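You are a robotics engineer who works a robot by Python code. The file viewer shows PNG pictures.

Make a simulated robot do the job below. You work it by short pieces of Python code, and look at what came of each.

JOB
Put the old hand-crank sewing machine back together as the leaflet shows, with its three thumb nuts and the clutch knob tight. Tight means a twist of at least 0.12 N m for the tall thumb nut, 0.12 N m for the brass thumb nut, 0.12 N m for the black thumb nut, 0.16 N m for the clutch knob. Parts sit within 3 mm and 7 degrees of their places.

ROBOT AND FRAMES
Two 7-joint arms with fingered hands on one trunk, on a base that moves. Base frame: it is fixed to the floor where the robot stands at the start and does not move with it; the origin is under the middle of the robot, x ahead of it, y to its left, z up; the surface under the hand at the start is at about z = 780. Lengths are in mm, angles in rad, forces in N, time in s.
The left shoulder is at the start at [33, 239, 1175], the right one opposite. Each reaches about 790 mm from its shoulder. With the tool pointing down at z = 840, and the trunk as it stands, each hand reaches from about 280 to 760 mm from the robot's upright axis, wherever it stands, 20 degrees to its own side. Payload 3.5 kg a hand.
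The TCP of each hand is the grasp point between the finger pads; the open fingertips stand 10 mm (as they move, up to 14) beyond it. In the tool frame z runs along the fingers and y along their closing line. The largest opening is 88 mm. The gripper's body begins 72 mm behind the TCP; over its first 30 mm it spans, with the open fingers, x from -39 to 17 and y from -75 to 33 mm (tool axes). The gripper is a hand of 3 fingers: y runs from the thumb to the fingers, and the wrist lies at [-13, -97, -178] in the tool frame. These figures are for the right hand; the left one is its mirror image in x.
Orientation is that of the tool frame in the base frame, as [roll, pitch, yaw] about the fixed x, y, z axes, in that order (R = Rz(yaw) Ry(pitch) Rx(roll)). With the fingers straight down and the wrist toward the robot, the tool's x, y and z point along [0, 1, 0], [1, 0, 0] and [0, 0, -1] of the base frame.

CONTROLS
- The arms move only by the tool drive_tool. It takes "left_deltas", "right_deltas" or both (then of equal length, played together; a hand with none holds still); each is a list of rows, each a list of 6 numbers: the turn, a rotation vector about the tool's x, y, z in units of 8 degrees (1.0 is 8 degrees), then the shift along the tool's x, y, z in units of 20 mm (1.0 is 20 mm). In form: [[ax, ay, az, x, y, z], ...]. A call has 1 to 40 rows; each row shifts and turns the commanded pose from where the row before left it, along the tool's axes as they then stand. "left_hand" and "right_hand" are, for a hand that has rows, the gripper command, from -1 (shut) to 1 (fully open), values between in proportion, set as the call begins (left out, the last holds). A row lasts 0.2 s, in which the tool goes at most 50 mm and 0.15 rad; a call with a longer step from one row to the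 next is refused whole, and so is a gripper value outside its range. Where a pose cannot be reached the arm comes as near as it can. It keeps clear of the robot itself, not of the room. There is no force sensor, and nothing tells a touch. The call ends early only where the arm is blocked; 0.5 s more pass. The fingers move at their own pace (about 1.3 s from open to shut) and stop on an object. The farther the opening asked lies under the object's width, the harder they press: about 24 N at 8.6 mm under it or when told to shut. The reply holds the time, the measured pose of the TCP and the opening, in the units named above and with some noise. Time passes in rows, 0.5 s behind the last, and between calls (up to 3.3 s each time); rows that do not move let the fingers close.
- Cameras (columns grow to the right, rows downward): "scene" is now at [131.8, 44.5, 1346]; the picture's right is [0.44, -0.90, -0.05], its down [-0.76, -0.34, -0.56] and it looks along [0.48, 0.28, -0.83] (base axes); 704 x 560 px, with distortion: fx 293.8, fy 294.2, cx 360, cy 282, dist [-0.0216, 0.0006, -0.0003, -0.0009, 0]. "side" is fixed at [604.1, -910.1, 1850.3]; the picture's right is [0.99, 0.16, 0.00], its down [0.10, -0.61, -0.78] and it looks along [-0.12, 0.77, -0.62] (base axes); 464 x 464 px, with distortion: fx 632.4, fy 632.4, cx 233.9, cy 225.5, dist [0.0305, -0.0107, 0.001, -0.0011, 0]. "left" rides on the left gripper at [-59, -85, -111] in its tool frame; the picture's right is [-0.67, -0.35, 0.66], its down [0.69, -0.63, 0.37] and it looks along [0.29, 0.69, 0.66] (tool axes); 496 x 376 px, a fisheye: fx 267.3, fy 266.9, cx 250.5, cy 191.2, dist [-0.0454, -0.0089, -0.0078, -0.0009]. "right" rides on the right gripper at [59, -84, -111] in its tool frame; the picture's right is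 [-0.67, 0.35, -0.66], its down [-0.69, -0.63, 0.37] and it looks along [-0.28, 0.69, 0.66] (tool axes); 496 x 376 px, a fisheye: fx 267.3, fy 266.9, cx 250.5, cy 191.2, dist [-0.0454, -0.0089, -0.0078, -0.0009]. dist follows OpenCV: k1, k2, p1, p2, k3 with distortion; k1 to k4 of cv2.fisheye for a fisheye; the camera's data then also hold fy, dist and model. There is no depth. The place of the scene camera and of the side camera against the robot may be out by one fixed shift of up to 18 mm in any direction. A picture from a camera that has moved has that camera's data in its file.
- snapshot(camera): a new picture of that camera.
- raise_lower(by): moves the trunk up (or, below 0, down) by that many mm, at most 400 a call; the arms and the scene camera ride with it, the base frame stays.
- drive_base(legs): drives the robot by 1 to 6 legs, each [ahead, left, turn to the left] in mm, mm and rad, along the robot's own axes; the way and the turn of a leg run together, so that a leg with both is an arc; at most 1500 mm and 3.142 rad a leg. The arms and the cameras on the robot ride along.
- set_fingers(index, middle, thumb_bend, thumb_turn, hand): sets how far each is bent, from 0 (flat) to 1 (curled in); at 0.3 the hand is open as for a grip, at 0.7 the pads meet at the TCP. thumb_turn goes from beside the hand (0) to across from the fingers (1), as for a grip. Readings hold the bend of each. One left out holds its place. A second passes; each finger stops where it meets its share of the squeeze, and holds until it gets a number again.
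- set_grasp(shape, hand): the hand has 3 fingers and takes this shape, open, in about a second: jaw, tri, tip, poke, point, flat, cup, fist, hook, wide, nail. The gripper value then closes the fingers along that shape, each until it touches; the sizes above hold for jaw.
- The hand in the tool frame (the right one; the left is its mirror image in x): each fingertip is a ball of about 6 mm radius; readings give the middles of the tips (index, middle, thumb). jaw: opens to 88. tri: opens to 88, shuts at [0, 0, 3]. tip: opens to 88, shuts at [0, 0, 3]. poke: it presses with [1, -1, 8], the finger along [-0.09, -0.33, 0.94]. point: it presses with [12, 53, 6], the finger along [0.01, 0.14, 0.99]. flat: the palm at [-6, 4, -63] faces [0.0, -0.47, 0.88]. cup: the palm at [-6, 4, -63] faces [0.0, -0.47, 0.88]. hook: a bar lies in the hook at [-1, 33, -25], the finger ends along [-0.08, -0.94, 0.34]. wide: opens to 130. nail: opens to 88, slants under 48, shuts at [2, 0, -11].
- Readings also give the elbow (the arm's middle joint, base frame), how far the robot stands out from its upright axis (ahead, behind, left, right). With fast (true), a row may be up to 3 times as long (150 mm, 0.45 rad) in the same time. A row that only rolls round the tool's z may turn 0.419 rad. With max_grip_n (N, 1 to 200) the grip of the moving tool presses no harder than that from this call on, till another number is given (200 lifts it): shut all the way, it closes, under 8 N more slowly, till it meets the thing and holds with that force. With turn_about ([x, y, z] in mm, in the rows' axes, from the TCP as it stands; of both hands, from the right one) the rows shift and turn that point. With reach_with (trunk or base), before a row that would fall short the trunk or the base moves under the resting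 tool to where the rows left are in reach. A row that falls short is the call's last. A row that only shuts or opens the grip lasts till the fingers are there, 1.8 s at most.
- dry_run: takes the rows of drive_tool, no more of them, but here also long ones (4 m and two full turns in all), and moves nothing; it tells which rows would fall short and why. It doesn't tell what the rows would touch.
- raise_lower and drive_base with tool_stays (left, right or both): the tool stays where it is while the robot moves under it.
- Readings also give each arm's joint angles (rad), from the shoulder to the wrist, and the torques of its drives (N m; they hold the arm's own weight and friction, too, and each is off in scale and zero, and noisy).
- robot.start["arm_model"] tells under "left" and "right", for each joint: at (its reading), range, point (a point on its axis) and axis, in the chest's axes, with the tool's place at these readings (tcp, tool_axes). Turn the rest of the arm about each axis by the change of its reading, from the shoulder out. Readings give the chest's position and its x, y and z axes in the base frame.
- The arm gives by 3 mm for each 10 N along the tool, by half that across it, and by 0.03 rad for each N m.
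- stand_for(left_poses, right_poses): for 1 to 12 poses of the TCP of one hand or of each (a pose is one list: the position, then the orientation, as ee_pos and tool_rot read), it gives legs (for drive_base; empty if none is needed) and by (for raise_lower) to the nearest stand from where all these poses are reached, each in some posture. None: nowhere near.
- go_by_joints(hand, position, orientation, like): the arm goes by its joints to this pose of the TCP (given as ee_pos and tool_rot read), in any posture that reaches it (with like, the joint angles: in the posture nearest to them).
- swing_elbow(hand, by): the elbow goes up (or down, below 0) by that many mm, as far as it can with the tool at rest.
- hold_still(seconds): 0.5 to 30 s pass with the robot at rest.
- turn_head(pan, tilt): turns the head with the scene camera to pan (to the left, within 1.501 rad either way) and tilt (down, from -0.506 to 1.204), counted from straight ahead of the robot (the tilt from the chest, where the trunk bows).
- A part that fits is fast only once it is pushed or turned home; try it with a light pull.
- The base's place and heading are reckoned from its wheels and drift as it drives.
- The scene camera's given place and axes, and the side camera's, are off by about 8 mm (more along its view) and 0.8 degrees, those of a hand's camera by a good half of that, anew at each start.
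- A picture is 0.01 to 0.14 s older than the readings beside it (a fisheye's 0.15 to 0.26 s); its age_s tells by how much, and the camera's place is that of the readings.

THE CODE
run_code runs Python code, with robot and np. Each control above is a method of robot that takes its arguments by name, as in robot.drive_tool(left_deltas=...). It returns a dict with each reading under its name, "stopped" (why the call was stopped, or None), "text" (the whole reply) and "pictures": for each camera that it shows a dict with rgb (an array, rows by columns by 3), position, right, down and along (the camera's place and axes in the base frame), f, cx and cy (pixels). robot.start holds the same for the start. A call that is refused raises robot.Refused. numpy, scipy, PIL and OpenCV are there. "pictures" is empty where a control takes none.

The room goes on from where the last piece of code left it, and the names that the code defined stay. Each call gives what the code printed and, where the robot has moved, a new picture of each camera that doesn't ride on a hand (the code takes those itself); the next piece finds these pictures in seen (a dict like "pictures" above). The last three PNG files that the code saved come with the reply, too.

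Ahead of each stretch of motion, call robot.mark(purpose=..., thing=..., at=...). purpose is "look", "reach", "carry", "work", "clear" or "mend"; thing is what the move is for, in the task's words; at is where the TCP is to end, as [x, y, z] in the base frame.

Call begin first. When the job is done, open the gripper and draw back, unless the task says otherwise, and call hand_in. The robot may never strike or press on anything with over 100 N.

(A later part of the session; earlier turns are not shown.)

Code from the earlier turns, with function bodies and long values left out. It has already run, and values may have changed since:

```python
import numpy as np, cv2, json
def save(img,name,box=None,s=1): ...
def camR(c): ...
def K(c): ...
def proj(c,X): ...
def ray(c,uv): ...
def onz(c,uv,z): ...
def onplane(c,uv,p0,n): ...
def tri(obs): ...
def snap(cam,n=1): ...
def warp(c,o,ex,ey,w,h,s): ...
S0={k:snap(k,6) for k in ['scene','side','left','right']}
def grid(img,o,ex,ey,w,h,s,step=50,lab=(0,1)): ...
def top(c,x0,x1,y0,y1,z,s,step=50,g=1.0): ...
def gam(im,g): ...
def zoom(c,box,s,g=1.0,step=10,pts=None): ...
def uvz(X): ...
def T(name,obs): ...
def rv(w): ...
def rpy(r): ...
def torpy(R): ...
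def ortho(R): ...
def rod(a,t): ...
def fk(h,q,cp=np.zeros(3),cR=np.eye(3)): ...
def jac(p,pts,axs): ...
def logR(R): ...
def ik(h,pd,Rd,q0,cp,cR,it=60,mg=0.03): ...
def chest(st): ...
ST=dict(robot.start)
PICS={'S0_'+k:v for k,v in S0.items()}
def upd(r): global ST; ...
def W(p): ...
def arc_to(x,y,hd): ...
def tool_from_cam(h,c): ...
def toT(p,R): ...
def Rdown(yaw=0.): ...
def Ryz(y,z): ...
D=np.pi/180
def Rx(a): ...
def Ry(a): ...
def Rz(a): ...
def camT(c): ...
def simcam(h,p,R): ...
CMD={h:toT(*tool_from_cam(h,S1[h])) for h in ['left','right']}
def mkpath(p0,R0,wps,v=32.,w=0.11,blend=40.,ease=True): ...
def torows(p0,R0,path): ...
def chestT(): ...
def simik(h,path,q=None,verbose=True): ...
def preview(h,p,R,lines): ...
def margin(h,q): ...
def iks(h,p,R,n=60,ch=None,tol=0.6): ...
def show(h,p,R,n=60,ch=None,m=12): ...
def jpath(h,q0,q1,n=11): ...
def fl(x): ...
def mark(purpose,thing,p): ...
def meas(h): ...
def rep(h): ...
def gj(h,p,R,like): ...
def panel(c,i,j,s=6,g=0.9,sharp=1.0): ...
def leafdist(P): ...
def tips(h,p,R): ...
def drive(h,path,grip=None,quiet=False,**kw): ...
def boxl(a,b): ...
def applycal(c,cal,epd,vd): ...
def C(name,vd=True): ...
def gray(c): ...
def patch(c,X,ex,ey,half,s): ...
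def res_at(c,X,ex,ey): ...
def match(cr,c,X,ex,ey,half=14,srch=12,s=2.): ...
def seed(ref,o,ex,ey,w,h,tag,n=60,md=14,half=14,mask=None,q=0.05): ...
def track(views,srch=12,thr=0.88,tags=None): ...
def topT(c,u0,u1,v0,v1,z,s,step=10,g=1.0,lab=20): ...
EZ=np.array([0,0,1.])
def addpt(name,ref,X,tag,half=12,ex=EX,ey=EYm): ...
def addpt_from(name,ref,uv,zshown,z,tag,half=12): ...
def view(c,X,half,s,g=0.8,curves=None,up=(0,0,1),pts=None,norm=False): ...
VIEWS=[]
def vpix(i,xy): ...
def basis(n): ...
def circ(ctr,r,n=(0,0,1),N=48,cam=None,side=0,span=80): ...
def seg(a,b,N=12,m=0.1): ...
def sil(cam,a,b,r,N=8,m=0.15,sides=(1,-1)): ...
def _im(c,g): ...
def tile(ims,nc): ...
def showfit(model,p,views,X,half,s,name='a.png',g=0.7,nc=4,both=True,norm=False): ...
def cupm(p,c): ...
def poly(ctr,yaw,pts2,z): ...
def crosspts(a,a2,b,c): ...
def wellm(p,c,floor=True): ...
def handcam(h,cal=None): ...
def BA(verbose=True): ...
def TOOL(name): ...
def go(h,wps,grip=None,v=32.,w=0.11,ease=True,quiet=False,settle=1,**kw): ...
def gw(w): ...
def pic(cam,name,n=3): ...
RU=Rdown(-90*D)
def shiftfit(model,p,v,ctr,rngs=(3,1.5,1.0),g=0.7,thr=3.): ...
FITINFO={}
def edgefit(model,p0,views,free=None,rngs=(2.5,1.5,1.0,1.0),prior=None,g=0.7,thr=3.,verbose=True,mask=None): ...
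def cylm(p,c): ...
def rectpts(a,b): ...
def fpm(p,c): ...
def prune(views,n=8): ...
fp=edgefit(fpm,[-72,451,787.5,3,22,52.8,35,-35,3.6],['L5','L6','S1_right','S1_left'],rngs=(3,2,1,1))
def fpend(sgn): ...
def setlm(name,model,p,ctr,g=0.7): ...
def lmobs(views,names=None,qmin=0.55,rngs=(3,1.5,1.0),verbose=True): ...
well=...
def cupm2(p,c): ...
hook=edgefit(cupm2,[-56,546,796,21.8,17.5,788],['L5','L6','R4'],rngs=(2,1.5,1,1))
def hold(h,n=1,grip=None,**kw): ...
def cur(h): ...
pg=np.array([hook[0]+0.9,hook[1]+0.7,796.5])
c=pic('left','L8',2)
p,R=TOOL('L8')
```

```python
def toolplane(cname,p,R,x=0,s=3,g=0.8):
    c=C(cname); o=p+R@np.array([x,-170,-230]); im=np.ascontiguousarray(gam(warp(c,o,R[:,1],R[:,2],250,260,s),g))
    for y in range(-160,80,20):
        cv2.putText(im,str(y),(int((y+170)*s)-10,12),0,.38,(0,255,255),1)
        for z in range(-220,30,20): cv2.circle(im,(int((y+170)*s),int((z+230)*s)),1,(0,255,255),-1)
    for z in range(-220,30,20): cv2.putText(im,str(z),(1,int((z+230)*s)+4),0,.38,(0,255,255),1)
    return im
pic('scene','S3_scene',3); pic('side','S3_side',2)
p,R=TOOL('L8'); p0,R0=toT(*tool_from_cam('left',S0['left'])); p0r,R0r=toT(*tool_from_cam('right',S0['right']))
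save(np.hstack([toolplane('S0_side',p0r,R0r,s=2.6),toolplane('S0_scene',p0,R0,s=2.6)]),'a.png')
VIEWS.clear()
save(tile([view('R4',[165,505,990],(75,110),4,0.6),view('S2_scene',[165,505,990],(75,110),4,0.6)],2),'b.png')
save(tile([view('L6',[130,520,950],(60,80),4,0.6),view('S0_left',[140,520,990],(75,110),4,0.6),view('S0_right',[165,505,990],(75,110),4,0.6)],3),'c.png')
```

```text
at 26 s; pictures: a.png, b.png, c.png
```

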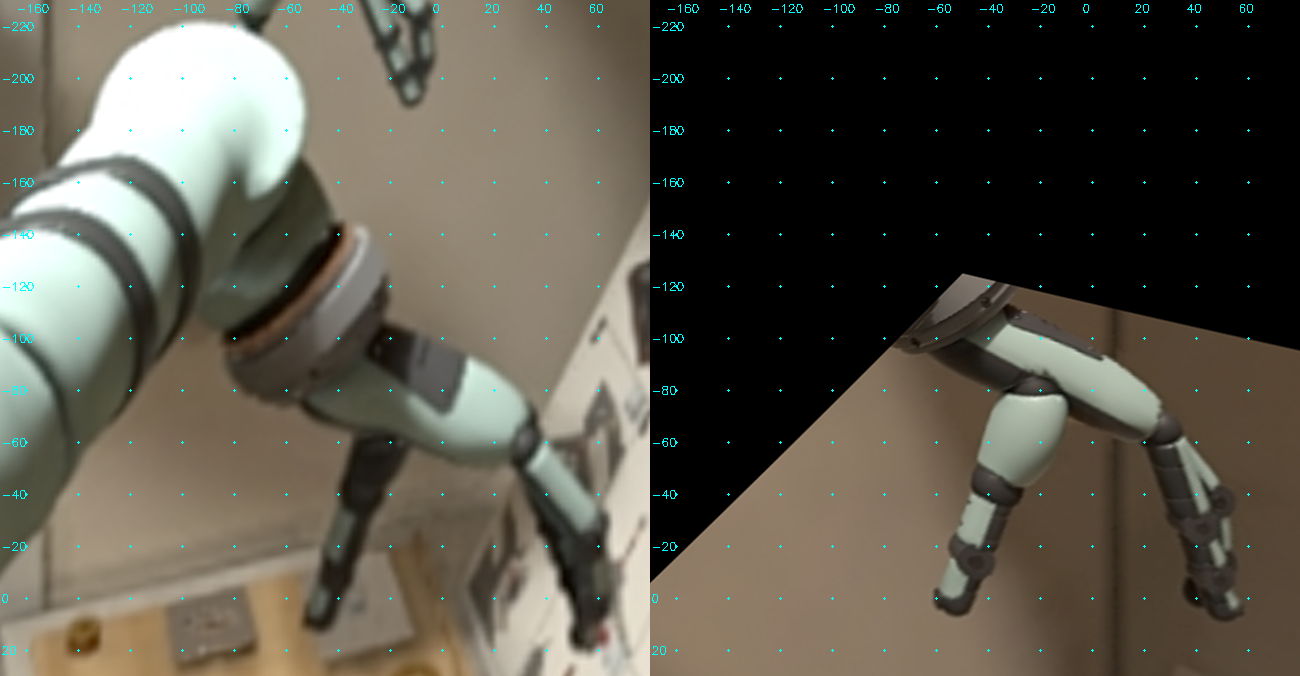

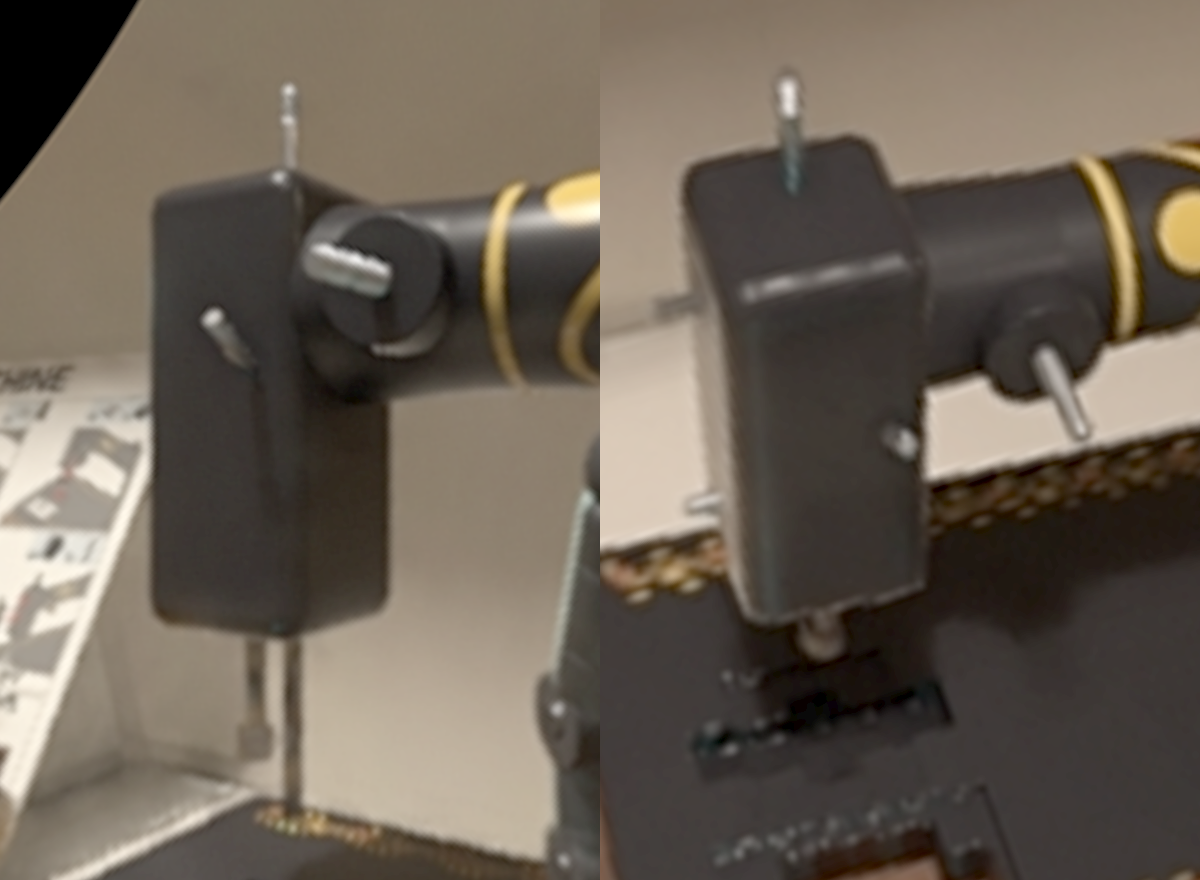

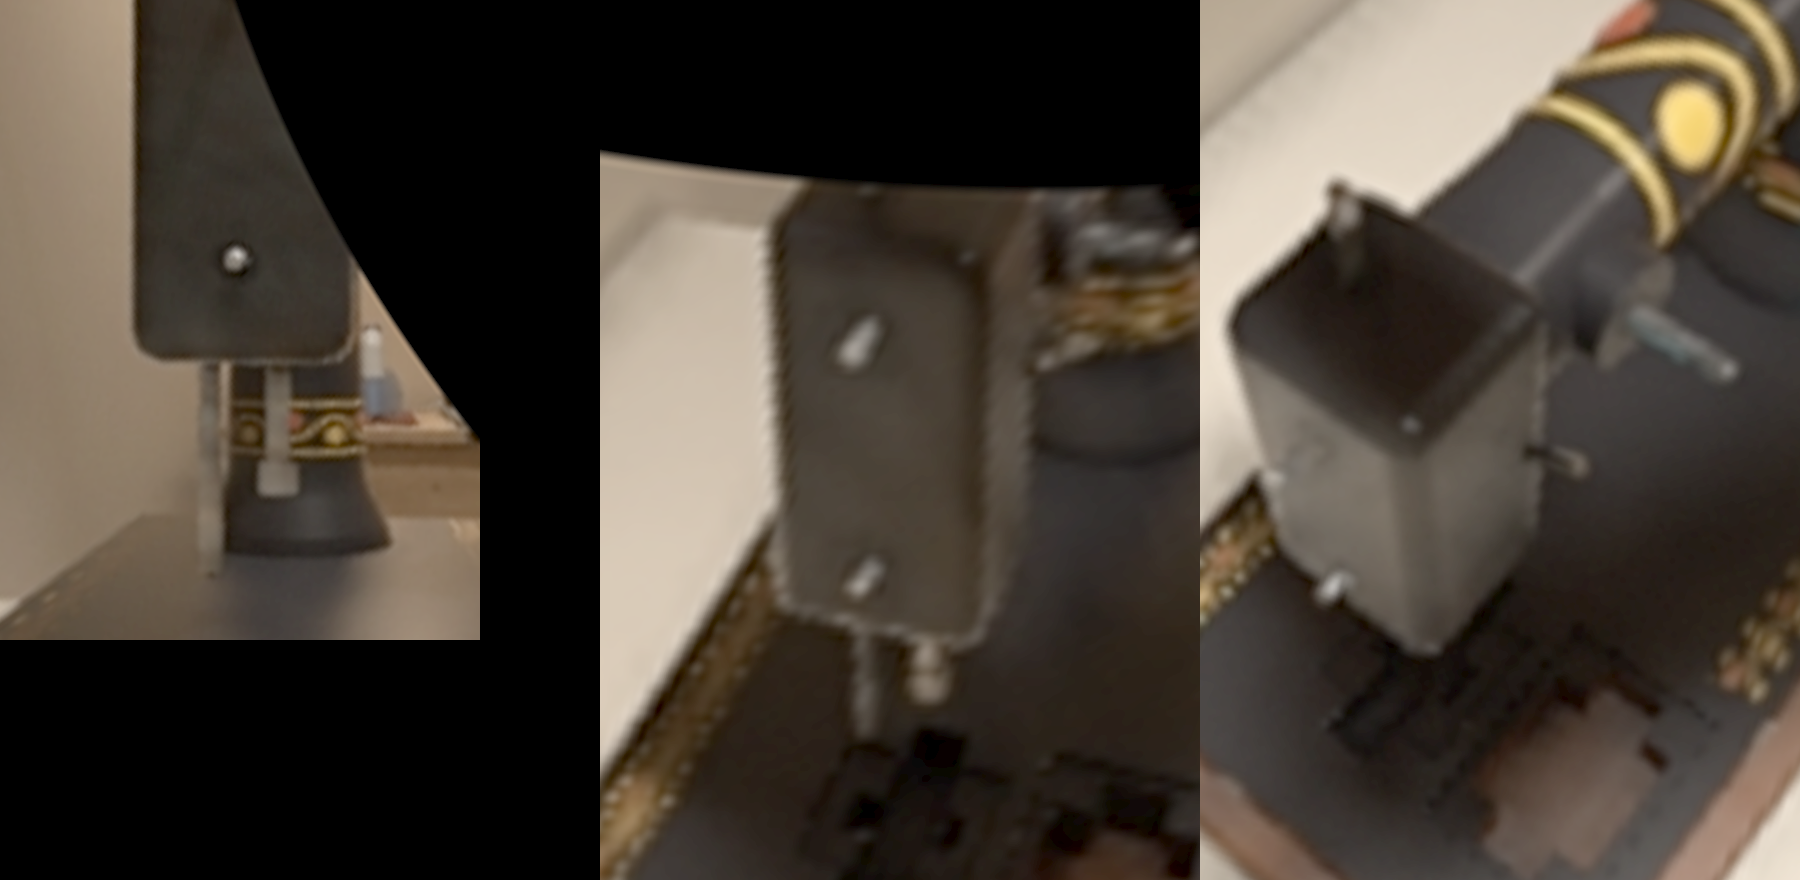

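```python
def vtri(name,l):
    X,r=tri([(VIEWS[i][0],vpix(i,xy)) for i,xy in l]); print(name,X,[x.tolist() for x in r]); MP[name]=X; return X
MP={}
vtri('guide_tip',[(0,(212,318)),(1,(302,445)),(4,(378,465))])
vtri('guide_base',[(0,(245,362)),(4,(335,450))])
vtri('ten_tip',[(0,(315,260)),(1,(483,432)),(4,(528,372))])
vtri('ten_base',[(0,(385,280)),(1,(447,352)),(4,(437,320))])
vtri('top_tip',[(0,(290,88)),(1,(188,76)),(4,(137,188))])
vtri('top_base',[(1,(195,190)),(4,(150,283))])
vtri('bar_end',[(0,(292,808)),(2,(210,573)),(3,(265,738))])
vtri('clamp',[(0,(256,755)),(2,(278,495)),(3,(330,695))])
vtri('pin_lo',[(2,(234,259)),(3,(257,587)),(4,(125,595)),(1,(92,505))])
vtri('pin_hi',[(3,(252,358)),(1,(58,305)),(4,(72,478))])
def headm(p,c):
    u0,u1,v0,v1,z0,z1=p; r=5.; out=[]; cp_=c['position']
    cor=[(u0+r,v0+r),(u1-r,v0+r),(u1-r,v1-r),(u0+r,v1-r)]
    ang=[np.arctan2(y-cp_[1],x-cp_[0])-np.arctan2(525-cp_[1],145-cp_[0]) for x,y in cor]
    for i,s in ((int(np.argmax(ang)),-1),(int(np.argmin(ang)),1)):
        x,y=cor[i]; out+=sil(c,[x,y,z0+8],[x,y,z0+(50 if x>150 or c['position'][2]<950 else 100)],r,10,0.05,sides=(s,))
    if cp_[2]>z0:
        if cp_[0]<u0: out+=sil(c,[u0+r,v0+8,z0+r],[u0+r,v1-8,z0+r],r,8,0.1,sides=(-1,))
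        if cp_[1]<v0: out+=sil(c,[u0+8,v0+r,z0+r],[u1-8,v0+r,z0+r],r,8,0.1,sides=(1,))
    else: out.append(seg([u0+r,v0+8,z0],[u0+r,v1-8,z0],8))
    if cp_[2]>z1: out+=sil(c,[u0+8,v1-r,z1-r],[u1-8,v1-r,z1-r],r,8,0.1,sides=(-1,))
    return out
hv=['R4','S2_scene','L6','S0_right']
head=edgefit(headm,[120,168,496,550,942,1058],hv,rngs=(4,3,2,1),g=0.5)
showfit(headm,head,hv,[145,520,1000],(55,90),3,'a.png',g=0.5)
```

```text
guide_tip [ 158.49  477.55 1017.85] [[-0.4, -0.3], [0.5, -0.1], [-0.2, -0.2]]
guide_base [ 159.48  490.05 1008.86] [[0.4, 0.2], [-0.3, 0.1]]
ten_tip [ 196.5   463.42 1025.02] [[-0.0, -0.0], [-0.1, 0.1], [0.2, -0.0]]
ten_base [ 196.69  489.64 1024.62] [[-0.9, -0.8], [-0.3, 0.8], [1.3, -0.8]]
top_tip [ 145.52  528.44 1088.93] [[-0.5, 0.1], [0.0, -0.5], [0.2, 0.5]]
top_base [ 146.9   531.51 1053.29] [[0.1, -0.1], [-0.2, 0.0]]
bar_end [143.3  530.85 884.81] [[-1.7, -0.1], [-1.2, 0.9], [0.1, -0.5]]
clamp [144.52 512.56 905.  ] [[-1.4, -0.1], [-0.8, 0.6], [0.0, -0.4]]
pin_lo [113.   520.62 963.79] [[-0.7, 0.9], [0.3, -0.2], [-0.0, -0.1], [-0.3, 0.2]]
pin_hi [ 109.5   521.44 1033.28] [[-0.4, -0.2], [-0.8, 0.4], [0.8, 0.5]]
Traceback (most recent call last):
  File "code40", line 28, in <module>
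    head=edgefit(headm,[120,168,496,550,942,1058],hv,rngs=(4,3,2,1),g=0.5)
  File "code34", line 44, in edgefit
    s=least_squares(lambda y:f(y0_+y-1),np.ones(len(free)),loss='soft_l1',f_scale=0.25,diff_step=1e-3); p[free]=y0_+s.x-1
  File "code34", line 44, in <lambda>
    s=least_squares(lambda y:f(y0_+y-1),np.ones(len(free)),loss='soft_l1',f_scale=0.25,diff_step=1e-3); p[free]=y0_+s.x-1
                             ~^^^^^^^^^
  File "code34", line 40, in f
    if o is not None: r.append(((proj(c,np.vstack(model(q,c)))-o[0])*o[1]).sum(1)*o[2])
                                 ~~~~~~~~~~~~~~~~~~~~~~~~~~~~~^~~~~
ValueError: operands could not be broadcast together with shapes (36,2) (28,2)
at 26 s; pictures: none, as the robot has not moved
```

```python
def headm(p,c):
    u0,u1,v0,v1,z0,z1=p; r=5.; out=[]; cp_=c['position']
    cor=[(u0+r,v0+r),(u1-r,v0+r),(u1-r,v1-r),(u0+r,v1-r)]; c0=[(126,499),(162,499),(162,543),(126,543)]
    ang=[np.arctan2(y-cp_[1],x-cp_[0])-np.arctan2(521-cp_[1],145-cp_[0]) for x,y in c0]
    for i,s in ((int(np.argmax(ang)),-1),(int(np.argmin(ang)),1)):
        x,y=cor[i]; out+=sil(c,[x,y,z0+8],[x,y,z0+(45 if c0[i][0]>150 or cp_[2]<950 else 100)],r,10,0.05,sides=(s,))
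    if cp_[2]>950:
        if cp_[0]<100: out+=sil(c,[u0+r,v0+8,z0+r],[u0+r,v1-8,z0+r],r,8,0.1,sides=(-1,))
        if cp_[1]<480: out+=sil(c,[u0+8,v0+r,z0+r],[u1-8,v0+r,z0+r],r,8,0.1,sides=(1,))
    else: out.append(seg([u0+r,v0+8,z0],[u0+r,v1-8,z0],8))
    if cp_[2]>1100: out+=sil(c,[u0+8,v1-r,z1-r],[u1-8,v1-r,z1-r],r,8,0.1,sides=(-1,))
    return out
head=edgefit(headm,[121,167,494,548,939,1056],hv,rngs=(4,3,2,1),g=0.5)
showfit(headm,head,hv,[145,520,1000],(55,90),3,'a.png',g=0.5)
```

```text
fit [ 120.42  169.68  493.06  546.03  940.58 1057.94] sd [0.24 0.21 0.18 0.18 0.24 0.37] q 0.68 used ['14/28', '43/44', '24/28', '36/44']
at 26 s; pictures: a.png
```

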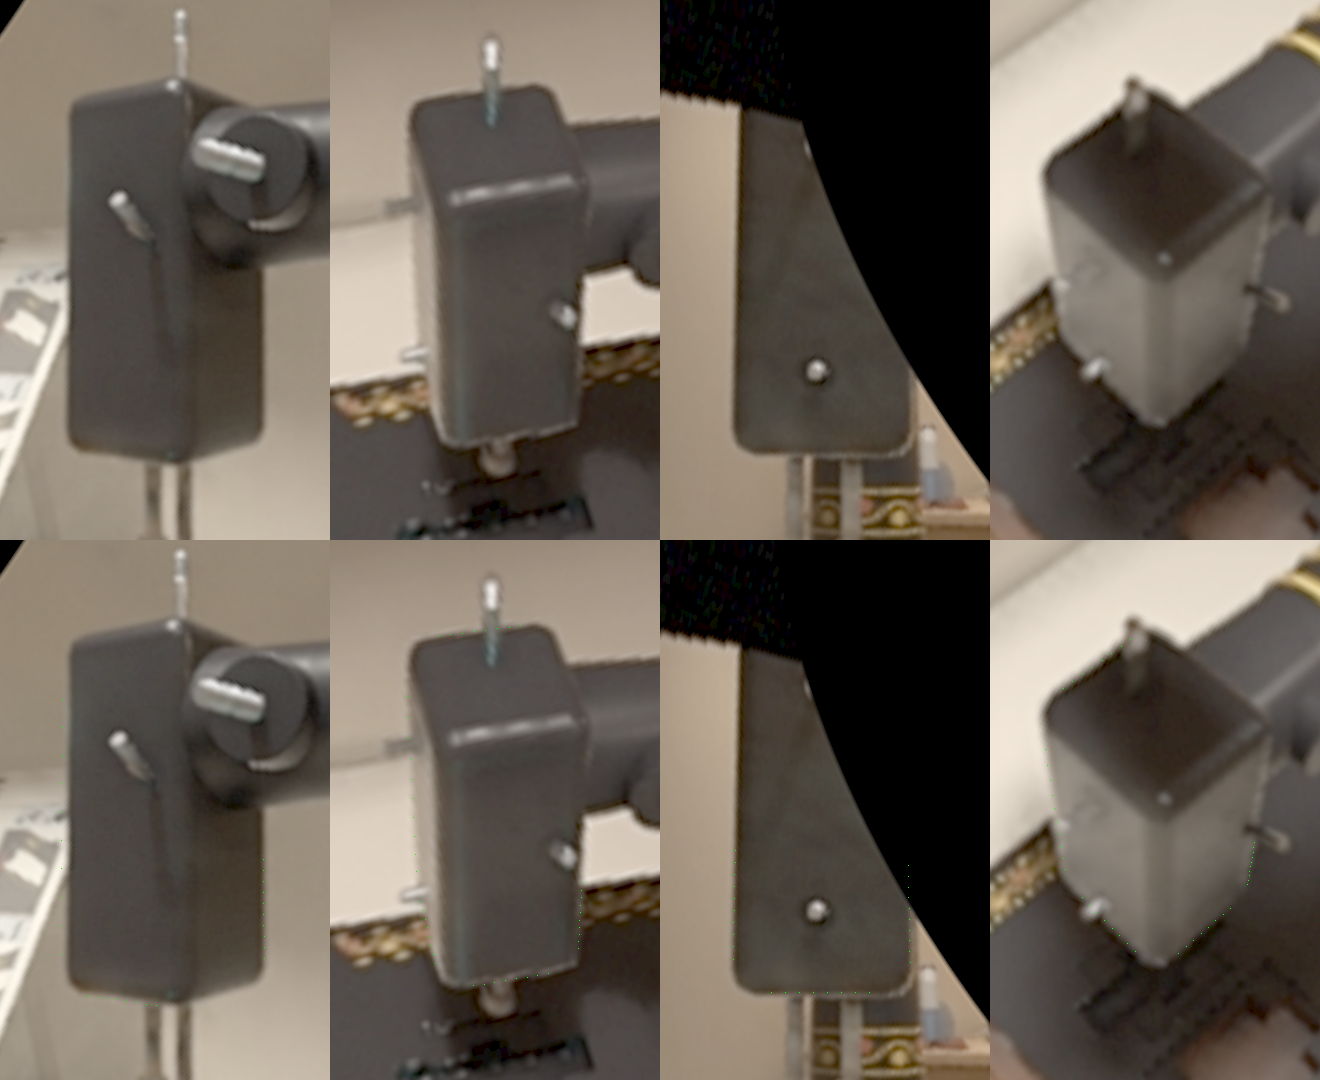

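```python
def chain(pts,rs,n=4):
    o=[]
    for i in range(len(pts)-1):
        for t in np.linspace(0,1,n): o.append(np.r_[np.array(pts[i])*(1-t)+np.array(pts[i+1])*t,rs[i]*(1-t)+rs[i+1]*t])
    return o
def handsph(h,tp=None):
    sx=1 if h=='left' else -1
    tp=np.array(ST[h+'_fingertips'] if tp is None else tp,float)*[sx,1,1]; S=[]; L=[]
    def add(o,l): S.extend(o); L.extend([l]*len(o))
    for i,xm in((0,-7),(1,12)):
        t=tp[i]; m=np.array([xm,29,-66.])
        if t[2]<-20: ch=[m,[xm-2,36,-32],[xm-4,15,-26],t]
        else:
            yp=0.3*t[1]+35; yd=0.6*t[1]+20
            ch=[m,[0.6*xm+0.4*t[0],yp,-33],[0.2*xm+0.8*t[0],yd,-11+0.3*(t[2]-3)-max(0,30-t[1])*0.0],t]
        add(chain(ch,[8,8.5,7.5,6]),['index','middle'][i])
    t=tp[2]; add(chain([[-2,-24,-68],[-1,-24+0.25*t[1],-42],[t[0],-13+0.62*t[1],-15+0.6*(t[2]-3)],t],[17,11,8.5,6]),'thumb')
    for x in(-6,4,13): add(chain([[x,20,-72],[x+(x+6)*0.5,-10,-86],[x+(x+6)*0.75,-35,-97]],[11,12,13],5),'palm')
    ax=np.array([0,.6,.8]); e2=np.array([0,.8,-.6])
    for s in(0,-14):
        add([np.r_[np.array([13,-53,-119])+ax*s+30*(np.cos(a)*np.array([1,0,0])+np.sin(a)*e2),8] for a in np.linspace(0,2*np.pi,20,endpoint=False)],'flange')
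    add(chain([[13,-72,-145],[13,-97,-178]],[33,48],3),'wrist')
    add([np.r_[-62,-92,-120,22],np.r_[-45,-80,-130,14]],'camera')
    S=np.array(S); S[:,0]*=sx; return S,L
def sdbox(P,a,b,r=0):
    a=np.array(a,float)+r;b=np.array(b,float)-r; q=abs(P-(a+b)/2)-(b-a)/2
    return np.linalg.norm(np.maximum(q,0),axis=1)+np.minimum(q.max(1),0)-r
def sdcap(P,a,b,r):
    a=np.array(a,float);b=np.array(b,float); t=np.clip((P-a)@(b-a)/((b-a)@(b-a)),0,1); return np.linalg.norm(P-a-t[:,None]*(b-a),axis=1)-r
def sdcyl(P,a,b,r):
    a=np.array(a,float);b=np.array(b,float); L=np.linalg.norm(b-a); n=(b-a)/L; t=(P-a)@n; q=np.c_[np.linalg.norm(P-a-t[:,None]*n,axis=1)-r,abs(t-L/2)-L/2]
    return np.linalg.norm(np.maximum(q,0),axis=1)+np.minimum(q.max(1),0)
OBS={'head':lambda P:sdbox(P,[121,494,940],[168,547,1058],5),'arm':lambda P:sdcap(P,[168,521,1024],[390,521,1022],25),
 'pillar':lambda P:sdcap(P,[380,521,860],[380,521,1020],36),'guide':lambda P:sdcap(P,[159,494,1007],[158.5,477,1018],2.5),
 'tenstud':lambda P:sdcap(P,[196.5,490,1025],[196.5,465,1025],3),'tenboss':lambda P:sdcyl(P,[196.5,510,1025],[196.5,490,1025],15),
 'topstud':lambda P:sdcap(P,[145.5,530,1055],[145.5,530,1087],3),'pbar':lambda P:sdcap(P,[144,530.5,888],[144,530.5,940],3),
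 'nbar':lambda P:sdcap(P,[144.5,513,909],[144.5,513,940],5.5),'pinlo':lambda P:sdcap(P,[115,521,964],[121,521,964],3),'pinhi':lambda P:sdcap(P,[111,521,1033],[121,521,1033],3),
 'bed':lambda P:sdbox(P,[77,423,830],[462,620,853.5]),'wood':lambda P:sdbox(P,[65,408,780],[475,635,833]),
 'tray':lambda P:sdbox(P,[-545,335,770],[-8,575,788]),'table':lambda P:sdbox(P,[-555,320,740],[560,775,783]),
 'leaflet':lambda P:np.maximum(leafdist(P)-6,np.maximum(P[:,0]+50,P[:,2]-1035)),'wallL':lambda P:P[:,0]+560,'wallB':lambda P:772-P[:,1],
 'wheel':lambda P:sdcyl(P,[-282,487,788],[-282,487,822],70),'crank':lambda P:sdcap(P,[-282,432,820],[-282,432,858],9),'spool':lambda P:sdcyl(P,[-250,363,788],[-250,363,826],16),
 'spin':lambda P:sdcap(P,[-198,535,790],[-198,535,845],3)}
def clear(h,poses,tp=None,skip=(),q=None,n=4,arm=True):
    S,L=handsph(h,tp); best={}
    sol=simik(h,poses,q,verbose=False) if arm else [None]*len(poses)
    for i,((p,R),so) in enumerate(zip(poses,sol)):
        P=S[:,:3]@R.T+p; r=S[:,3]; l=L
        if so is not None:
            A=np.array(chain([so[2][5],so[2][3]],[42,55],8)); P=np.vstack([P,A[:,:3]]); r=np.r_[r,A[:,3]]; l=L+['forearm']*8
        for k,f in OBS.items():
            if k in skip: continue
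            d=f(P)-r; j=d.argmin()
            if k not in best or d[j]<best[k][0]: best[k]=(round(float(d[j]),1),l[j],i)
    bad=[i for i,s in enumerate(sol) if s is not None and not s[1]]
    print('clear:',sorted(best.items(),key=lambda x:x[1][0])[:n],'| IK fail',bad,'' if not arm else ('q end %s mg %.2f'%(sol[-1][0],min(margin(h,s[0]).min() for s in sol))))
for yaw,tl in((-90,0),(-86,0),(-86,2),(-85,3)):
    Rw=Rx(tl*D)@Rdown(yaw*D); clear('left',[(np.array([144,460,z]),Rw) for z in(875,865,855,845)],skip=['bed','wood'])
```

```text
clear: [('head', (-2.7, 'palm', 0)), ('nbar', (14.8, 'palm', 3)), ('pinlo', (15.2, 'flange', 3)), ('pinhi', (21.6, 'flange', 0))] | IK fail [] q end [ 1.37  0.59 -1.5   1.56  1.83 -0.76 -0.25] mg 0.90
clear: [('head', (-0.7, 'palm', 1)), ('nbar', (16.0, 'palm', 3)), ('pinlo', (19.4, 'flange', 3)), ('pinhi', (25.2, 'flange', 0))] | IK fail [] q end [ 1.39  0.6  -1.53  1.6   1.74 -0.72 -0.12] mg 0.87
clear: [('head', (2.4, 'palm', 2)), ('nbar', (18.8, 'palm', 3)), ('pinlo', (23.0, 'flange', 3)), ('pinhi', (28.6, 'flange', 0))] | IK fail [] q end [ 1.39  0.6  -1.54  1.62  1.66 -0.69 -0.07] mg 0.84
clear: [('head', (4.2, 'palm', 0)), ('nbar', (20.6, 'palm', 3)), ('pinlo', (26.0, 'flange', 3)), ('pinhi', (31.4, 'flange', 0))] | IK fail [] q end [ 1.4   0.61 -1.55  1.64  1.6  -0.67 -0.01] mg 0.82
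at 26 s; pictures: none, as the robot has not moved
```

```python
RW=Rx(2.5*D)@Rdown(-85*D)
ph=np.array([143.8,458.5,869.])
p0=CMD['left'][0]
wps=[(p0+[0,0,20],RU,10),([-20,500,880],RW),([100,452,882],RW),(ph+[0,0,6],RW,14),(ph,RW,6)]
clear('left',mkpath(*CMD['left'],wps),skip=['tray','table'])
mark('carry','shuttle hook cup',ph)
r=go('left',wps,settle=2)
c=pic('left','L9',4); cr=pic('right','R7',4)
p,R=TOOL('L9'); print(p,ST['left_fingertips'])
save(np.hstack([view('R7',[144,460,862],55,6,0.5,pts=tips('left',p,R)),view('L9',[144,460,858],55,6,0.5,pts=tips('left',p,R),curves=wellm(well,C('L9')))]),'a.png')
save(zoom(cr,(0,0,496,376),2.2,0.6,0),'b.png')
save(zoom(c,(0,0,496,376),2.2,0.6,0),'c.png')
```

```text
clear: [('head', (5.0, 'palm', 14)), ('bed', (6.0, 'index', 14)), ('nbar', (23.3, 'palm', 14)), ('wood', (26.5, 'index', 14))] | IK fail [] q end [ 1.38  0.63 -1.46  1.68  1.63 -0.78  0.02] mg 0.57
left t 30.3 pos [143.95 458.1  867.4 ] err [ 0.15 -0.4  -1.6 ] rot err deg [-0.15  0.11 -0.07] w 37.1 q [1.375, 0.632, -1.449, 1.7, 1.613, -0.798, 0.047] elb [-218.  372. 1121.] chest z 1174.4
[143.23 457.56 867.16] [[0.7, 25.3, 3.3], [6.7, -1.5, -48.8], [-1.2, -26.6, 2.1]]
at 30 s; pictures: scene, side, a.png, b.png, c.png
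```

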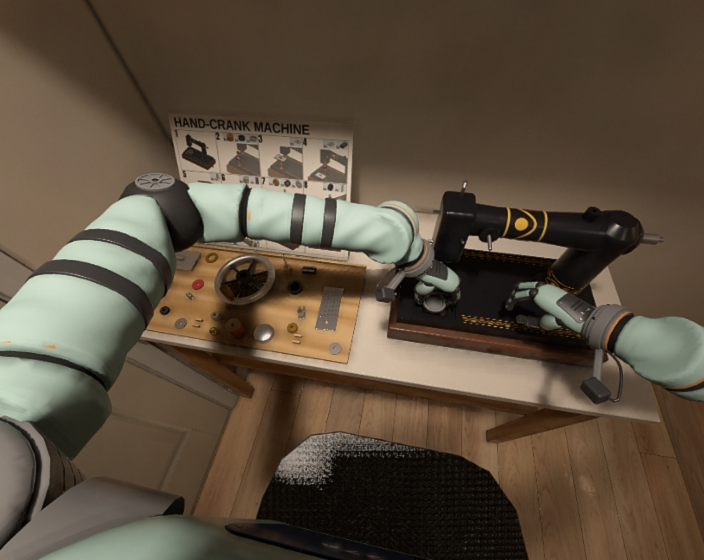

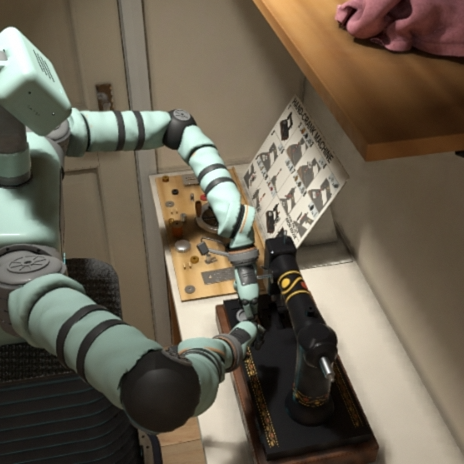

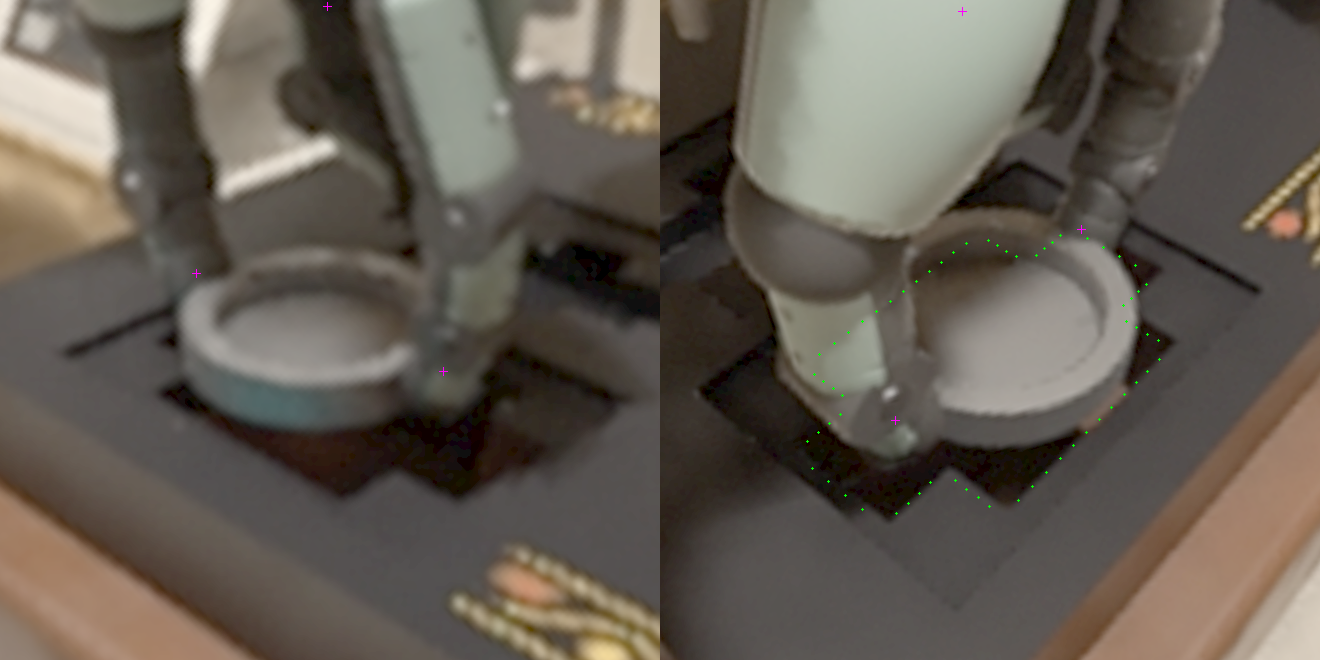

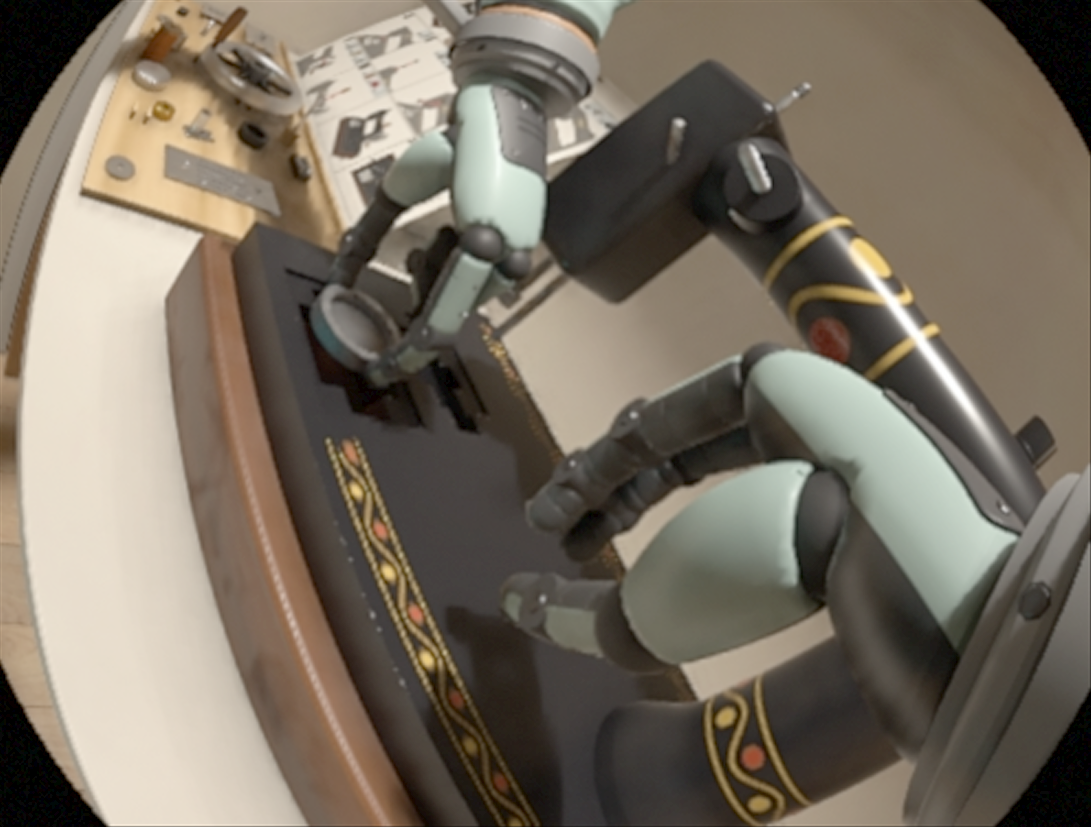

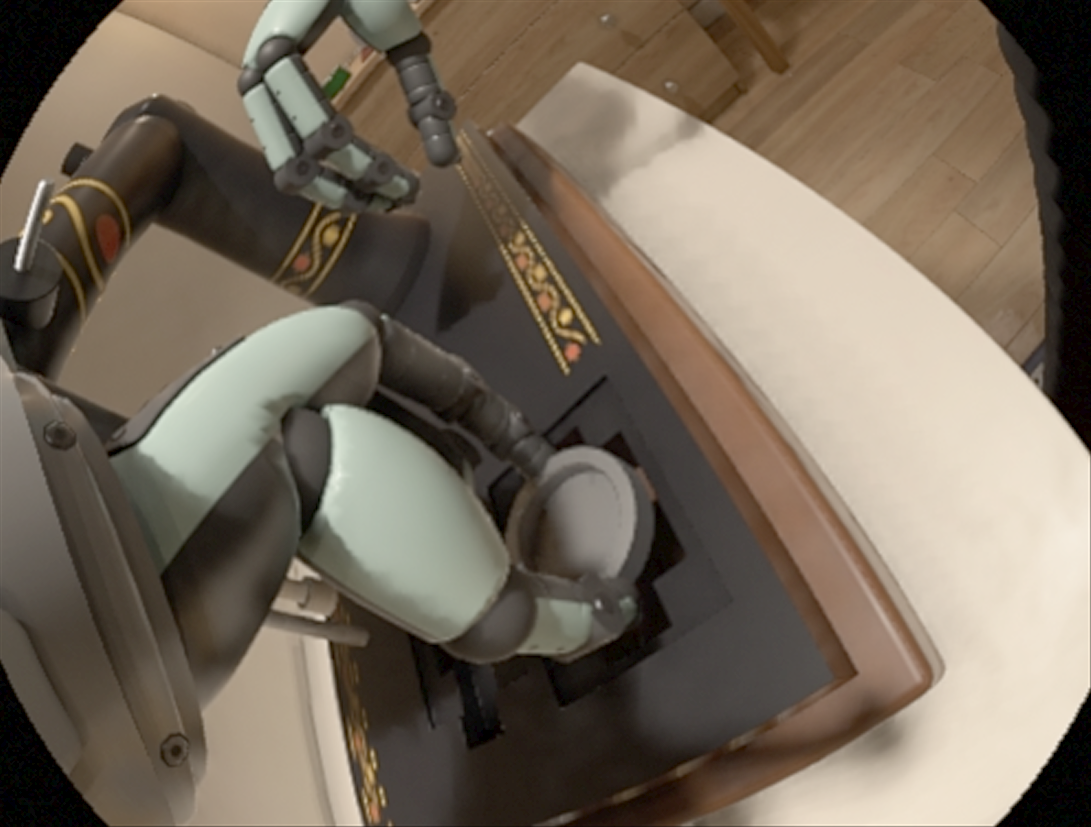

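```python
def occl(h,p,R,extra=(),grow=1.5,tp=None):
    S,_=handsph(h,tp); Pw=S[:,:3]@R.T+p; r=S[:,3]+grow
    keep=np.ones(len(r),bool)
    for e in extra: Pw=np.vstack([Pw,e[:,:3]]); r=np.r_[r,e[:,3]]
    def mask(c,X):
        o=c['position']; k=np.linalg.norm(Pw-o,axis=1)>r+22
        d=X-o; L=np.linalg.norm(d,axis=1); d=d/L[:,None]; A=Pw[k]-o; t=d@A.T; t=np.clip(t,0,L[:,None])
        dist2=(A**2).sum(1)[None]-2*t*(d@A.T)+t*t
        return (dist2>r[k]**2).all(1).astype(float)
    return mask
def cylsph(ctr,R,h,n=(0,0,1),g=1.):
    o=[]; n=np.array(n,float); rr=min(h/2,R)
    for f in np.linspace(-1,1,max(1,int(np.ceil(h/(2*rr))))) if h>2*rr else [0]:
        c0=np.array(ctr)+n*f*(h/2-rr)
        for Rr in np.arange(R-rr,-0.01,-rr*1.2): o+=[np.r_[x,rr*1.15+g] for x in circ(c0,Rr,n,N=max(4,int(2*np.pi*Rr/rr*1.2)))]
    return np.array(o)
def tn(a,b,n0=(0,0,1)):
    e1,e2,n=basis(n0); return rv(e1*a*D+e2*b*D)@n
def cup3(p,c):
    u,v,z,a,b,R,r,h=p; n=Rx(a*D)@Ry(b*D)@EZ; T_=np.array([u,v,z])
    return [circ(T_,R,n,cam=c,side=-1,span=80),circ(T_,R,n,cam=c,side=1,span=60),circ(T_,r,n,cam=c,side=-1,span=75),circ(T_-n*h,R,n,cam=c,side=1,span=80)]
p,R=TOOL('L9'); m1=occl('left',p,R)
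hk=edgefit(cup3,[143,457,867,2,0,21.8,17,8],['L9','R7'],mask=m1,rngs=(3,2,1.5,1),g=0.5,thr=2)
m2=occl('left',p,R,[cylsph(hk[:3]-[0,0,4],22,8)])
m3=lambda c,X: m2(c,X) if c['st']['clock']>27 else np.ones(len(X))
wl=edgefit(wellm,well,['L9','R4','R7'],mask=m3,rngs=(3,2,1.5,1),g=0.5,thr=2)
print('offset',wl[:3]-hk[:3])
save(tile([view(v,[144,460,858],45,7,0.5,curves=[x[mm(C(v),x)>0] for x in md(pp,C(v))]) for md,pp,mm in((cup3,hk,m1),(wellm,wl,m3)) for v in ['R7','L9']],2),'a.png')
```

```text
fit [143.82 458.33 866.14   1.15   0.82  22.51  16.94   8.35] sd [0.11 0.29 0.16 0.58 0.33 0.22 0.24 0.21] q 0.47 used ['45/96', '77/96']
fit [145.62 460.57 850.72   0.54  22.48  35.97  10.39 831.82] sd [0.13 0.15 0.14 0.23 0.11 0.2  0.14 0.3 ] q 0.52 used ['32/64', '75/75', '42/75']
offset [  1.8    2.24 -15.42]
at 30 s; pictures: a.png
```

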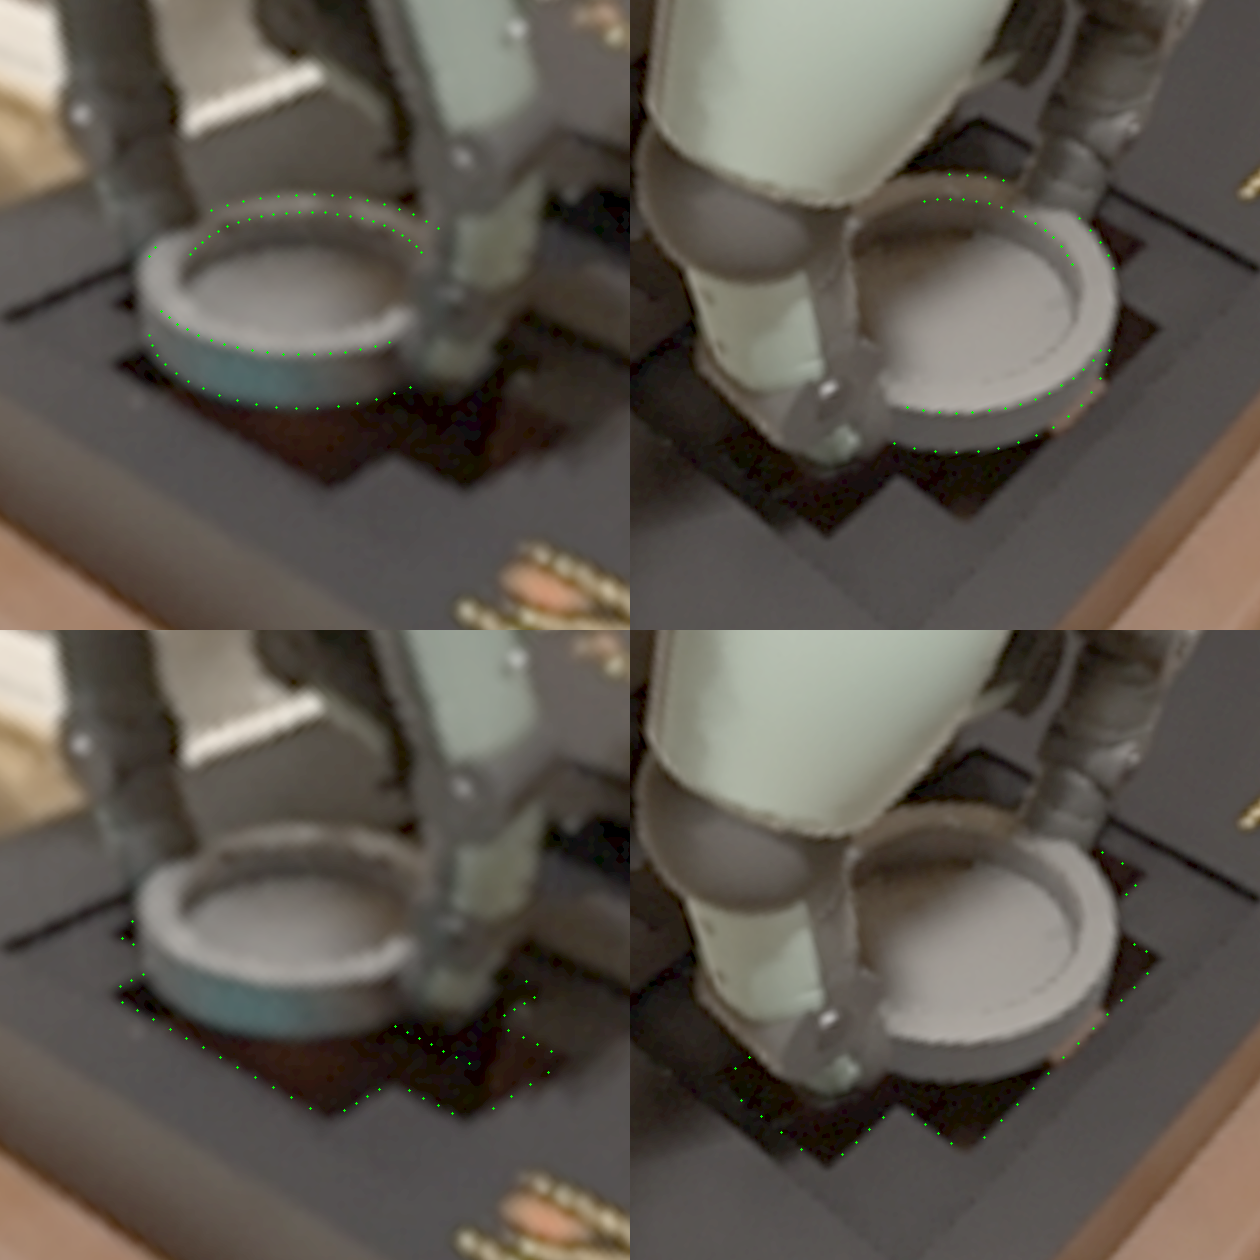

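```python
def shift1(model,p,v,ctr,mask=None,rngs=(2,1.5,1.0),g=1.0,thr=1.5):
    c=C(v) if isinstance(v,str) else v; a,b,_=basis(np.array(ctr)-c['position'])
    m=lambda q,cc:[x+q[0]*a+q[1]*b for x in model(p,cc)]
    q=edgefit(m,[0,0],[c],rngs=rngs,g=g,thr=thr,verbose=False,prior=[20,20],mask=mask)
    return q,np.array([a,b]),FITINFO['q']
def rel(mA,pA,cA,mB,pB,cB,views,maskA=None,maskB=None,viewsB=None,**kw):
    """target B minus part A, from per-camera shifts"""
    Hs=[];ys=[]
    for i,v in enumerate(views):
        qa,Ba,fa=shift1(mA,pA,v,cA,maskA,**kw); qb,Bb,fb=shift1(mB,pB,(viewsB or views)[i],cB,maskB,**kw)
        print(' ',v,'part',qa,'%.2f'%fa,'target',qb,'%.2f'%fb); Hs.append(Ba); ys.append(qb-qa)
    Hs=np.vstack(Hs); ys=np.concatenate(ys); d=np.linalg.lstsq(Hs,ys,rcond=None)[0]
    o=np.array(cB)-np.array(cA)+d; print('  offset',o,'resid',ys-Hs@d); return o
hk=edgefit(cup3,hk,['L9','R7'],mask=m1,rngs=(1.5,1,1),g=1,thr=1.5)
wl=edgefit(wellm,wl,['L9','R4','R7'],mask=m3,rngs=(1.5,1,1),g=1,thr=1.5)
o=rel(cup3,hk,hk[:3],wellm,wl,wl[:3],['L9','R7'],m1,m2)
for v in ['L9','R7']: edgefit(cup3,hk,[v],mask=m1,free=[0,1,3,4,5,6,7],rngs=(1.5,1,1),g=1,thr=1.5)
```

```text
fit [143.73 458.29 866.16   1.18   0.61  22.2   17.25   8.3 ] sd [0.1  0.27 0.15 0.57 0.35 0.21 0.24 0.21] q 0.49 used ['46/96', '77/96']
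fit [145.71 460.53 850.84   0.37  22.77  36.24  10.79 830.88] sd [0.14 0.16 0.14 0.24 0.11 0.25 0.16 0.3 ] q 0.55 used ['30/64', '75/75', '38/75']
  L9 part [-0.13 -0.1 ] 0.41 target [-0.01 -0.18] 0.44
  R7 part [-0.61  0.02] 0.71 target [-0.1   0.24] 0.40
  offset [  2.38   2.48 -15.58] resid [ 0.03  0.08  0.06 -0.06]
fit [143.54 458.72 866.16   0.68   0.65  22.48  17.86   8.03] sd [0.22 0.43 0.83 1.44 0.54 0.5  0.4 ] q 0.45 used ['47/96']
fit [143.39 457.9  866.16   0.93   0.38  22.43  17.3    8.18] sd [0.23 0.24 0.62 0.57 0.35 0.34 0.23] q 0.71 used ['77/96']
at 30 s; pictures: none, as the robot has not moved
```

```python
def nudge(h,d,rot=None,v=4,settle=2,grip=None,about=None,**kw):
    p,R=CMD[h]; d=np.array(d,float)
    if rot is not None:
        Q=rv(np.array(rot,float)*D); R=Q@R
        if about is not None: a=np.array(about,float); p=a+Q@(p-a)
    return go(h,[(p+d,R)],v=v,w=0.05,ease=False,settle=settle,grip=grip,**kw)
r=nudge('left',[2.2,2.3,-5.5],rot=[-0.5,0,0])
c=pic('left','L10',3); cr=pic('right','R8',3)
p,R=TOOL('L10'); m1=occl('left',p,R)
hk2=edgefit(cup3,hk+[2.2,2.3,-5.5,-.5,0,0,0,0],['L10','R8'],free=[0,1,2,3,4],mask=m1,rngs=(2.5,1.5,1),g=1,thr=1.5)
m2=occl('left',p,R,[cylsph(hk2[:3]-[0,0,4],22,8)])
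o=rel(cup3,hk2,hk2[:3],wellm,wl,wl[:3],['L10','R8'],m1,m2,rngs=(2.5,1.5,1))
save(tile([view(v,[144,460,855],45,7,0.5) for v in ['R8','L10']],2),'a.png')
```

```text
left t 31.2 pos [145.17 459.67 862.  ] err [-0.83 -1.13 -1.5 ] rot err deg [-0.27  0.   -0.19] w 37.1 q [1.367, 0.614, -1.449, 1.669, 1.632, -0.796, 0.019] elb [-216.  371. 1118.] chest z 1174.4
fit [146.21 461.33 860.23   3.7    1.29  22.2   17.25   8.3 ] sd [0.11 0.15 0.16 0.56 0.42] q 0.33 used ['40/96', '56/96']
  L10 part [-0.1  -0.09] 0.26 target [-1.48 -0.53] 0.45
  R8 part [-0.68  0.05] 0.39 target [-0.18  0.3 ] 0.41
  offset [ -0.77   0.58 -10.  ] resid [-0.16 -0.36 -0.27  0.29]
at 31 s; pictures: scene, side, a.png
```

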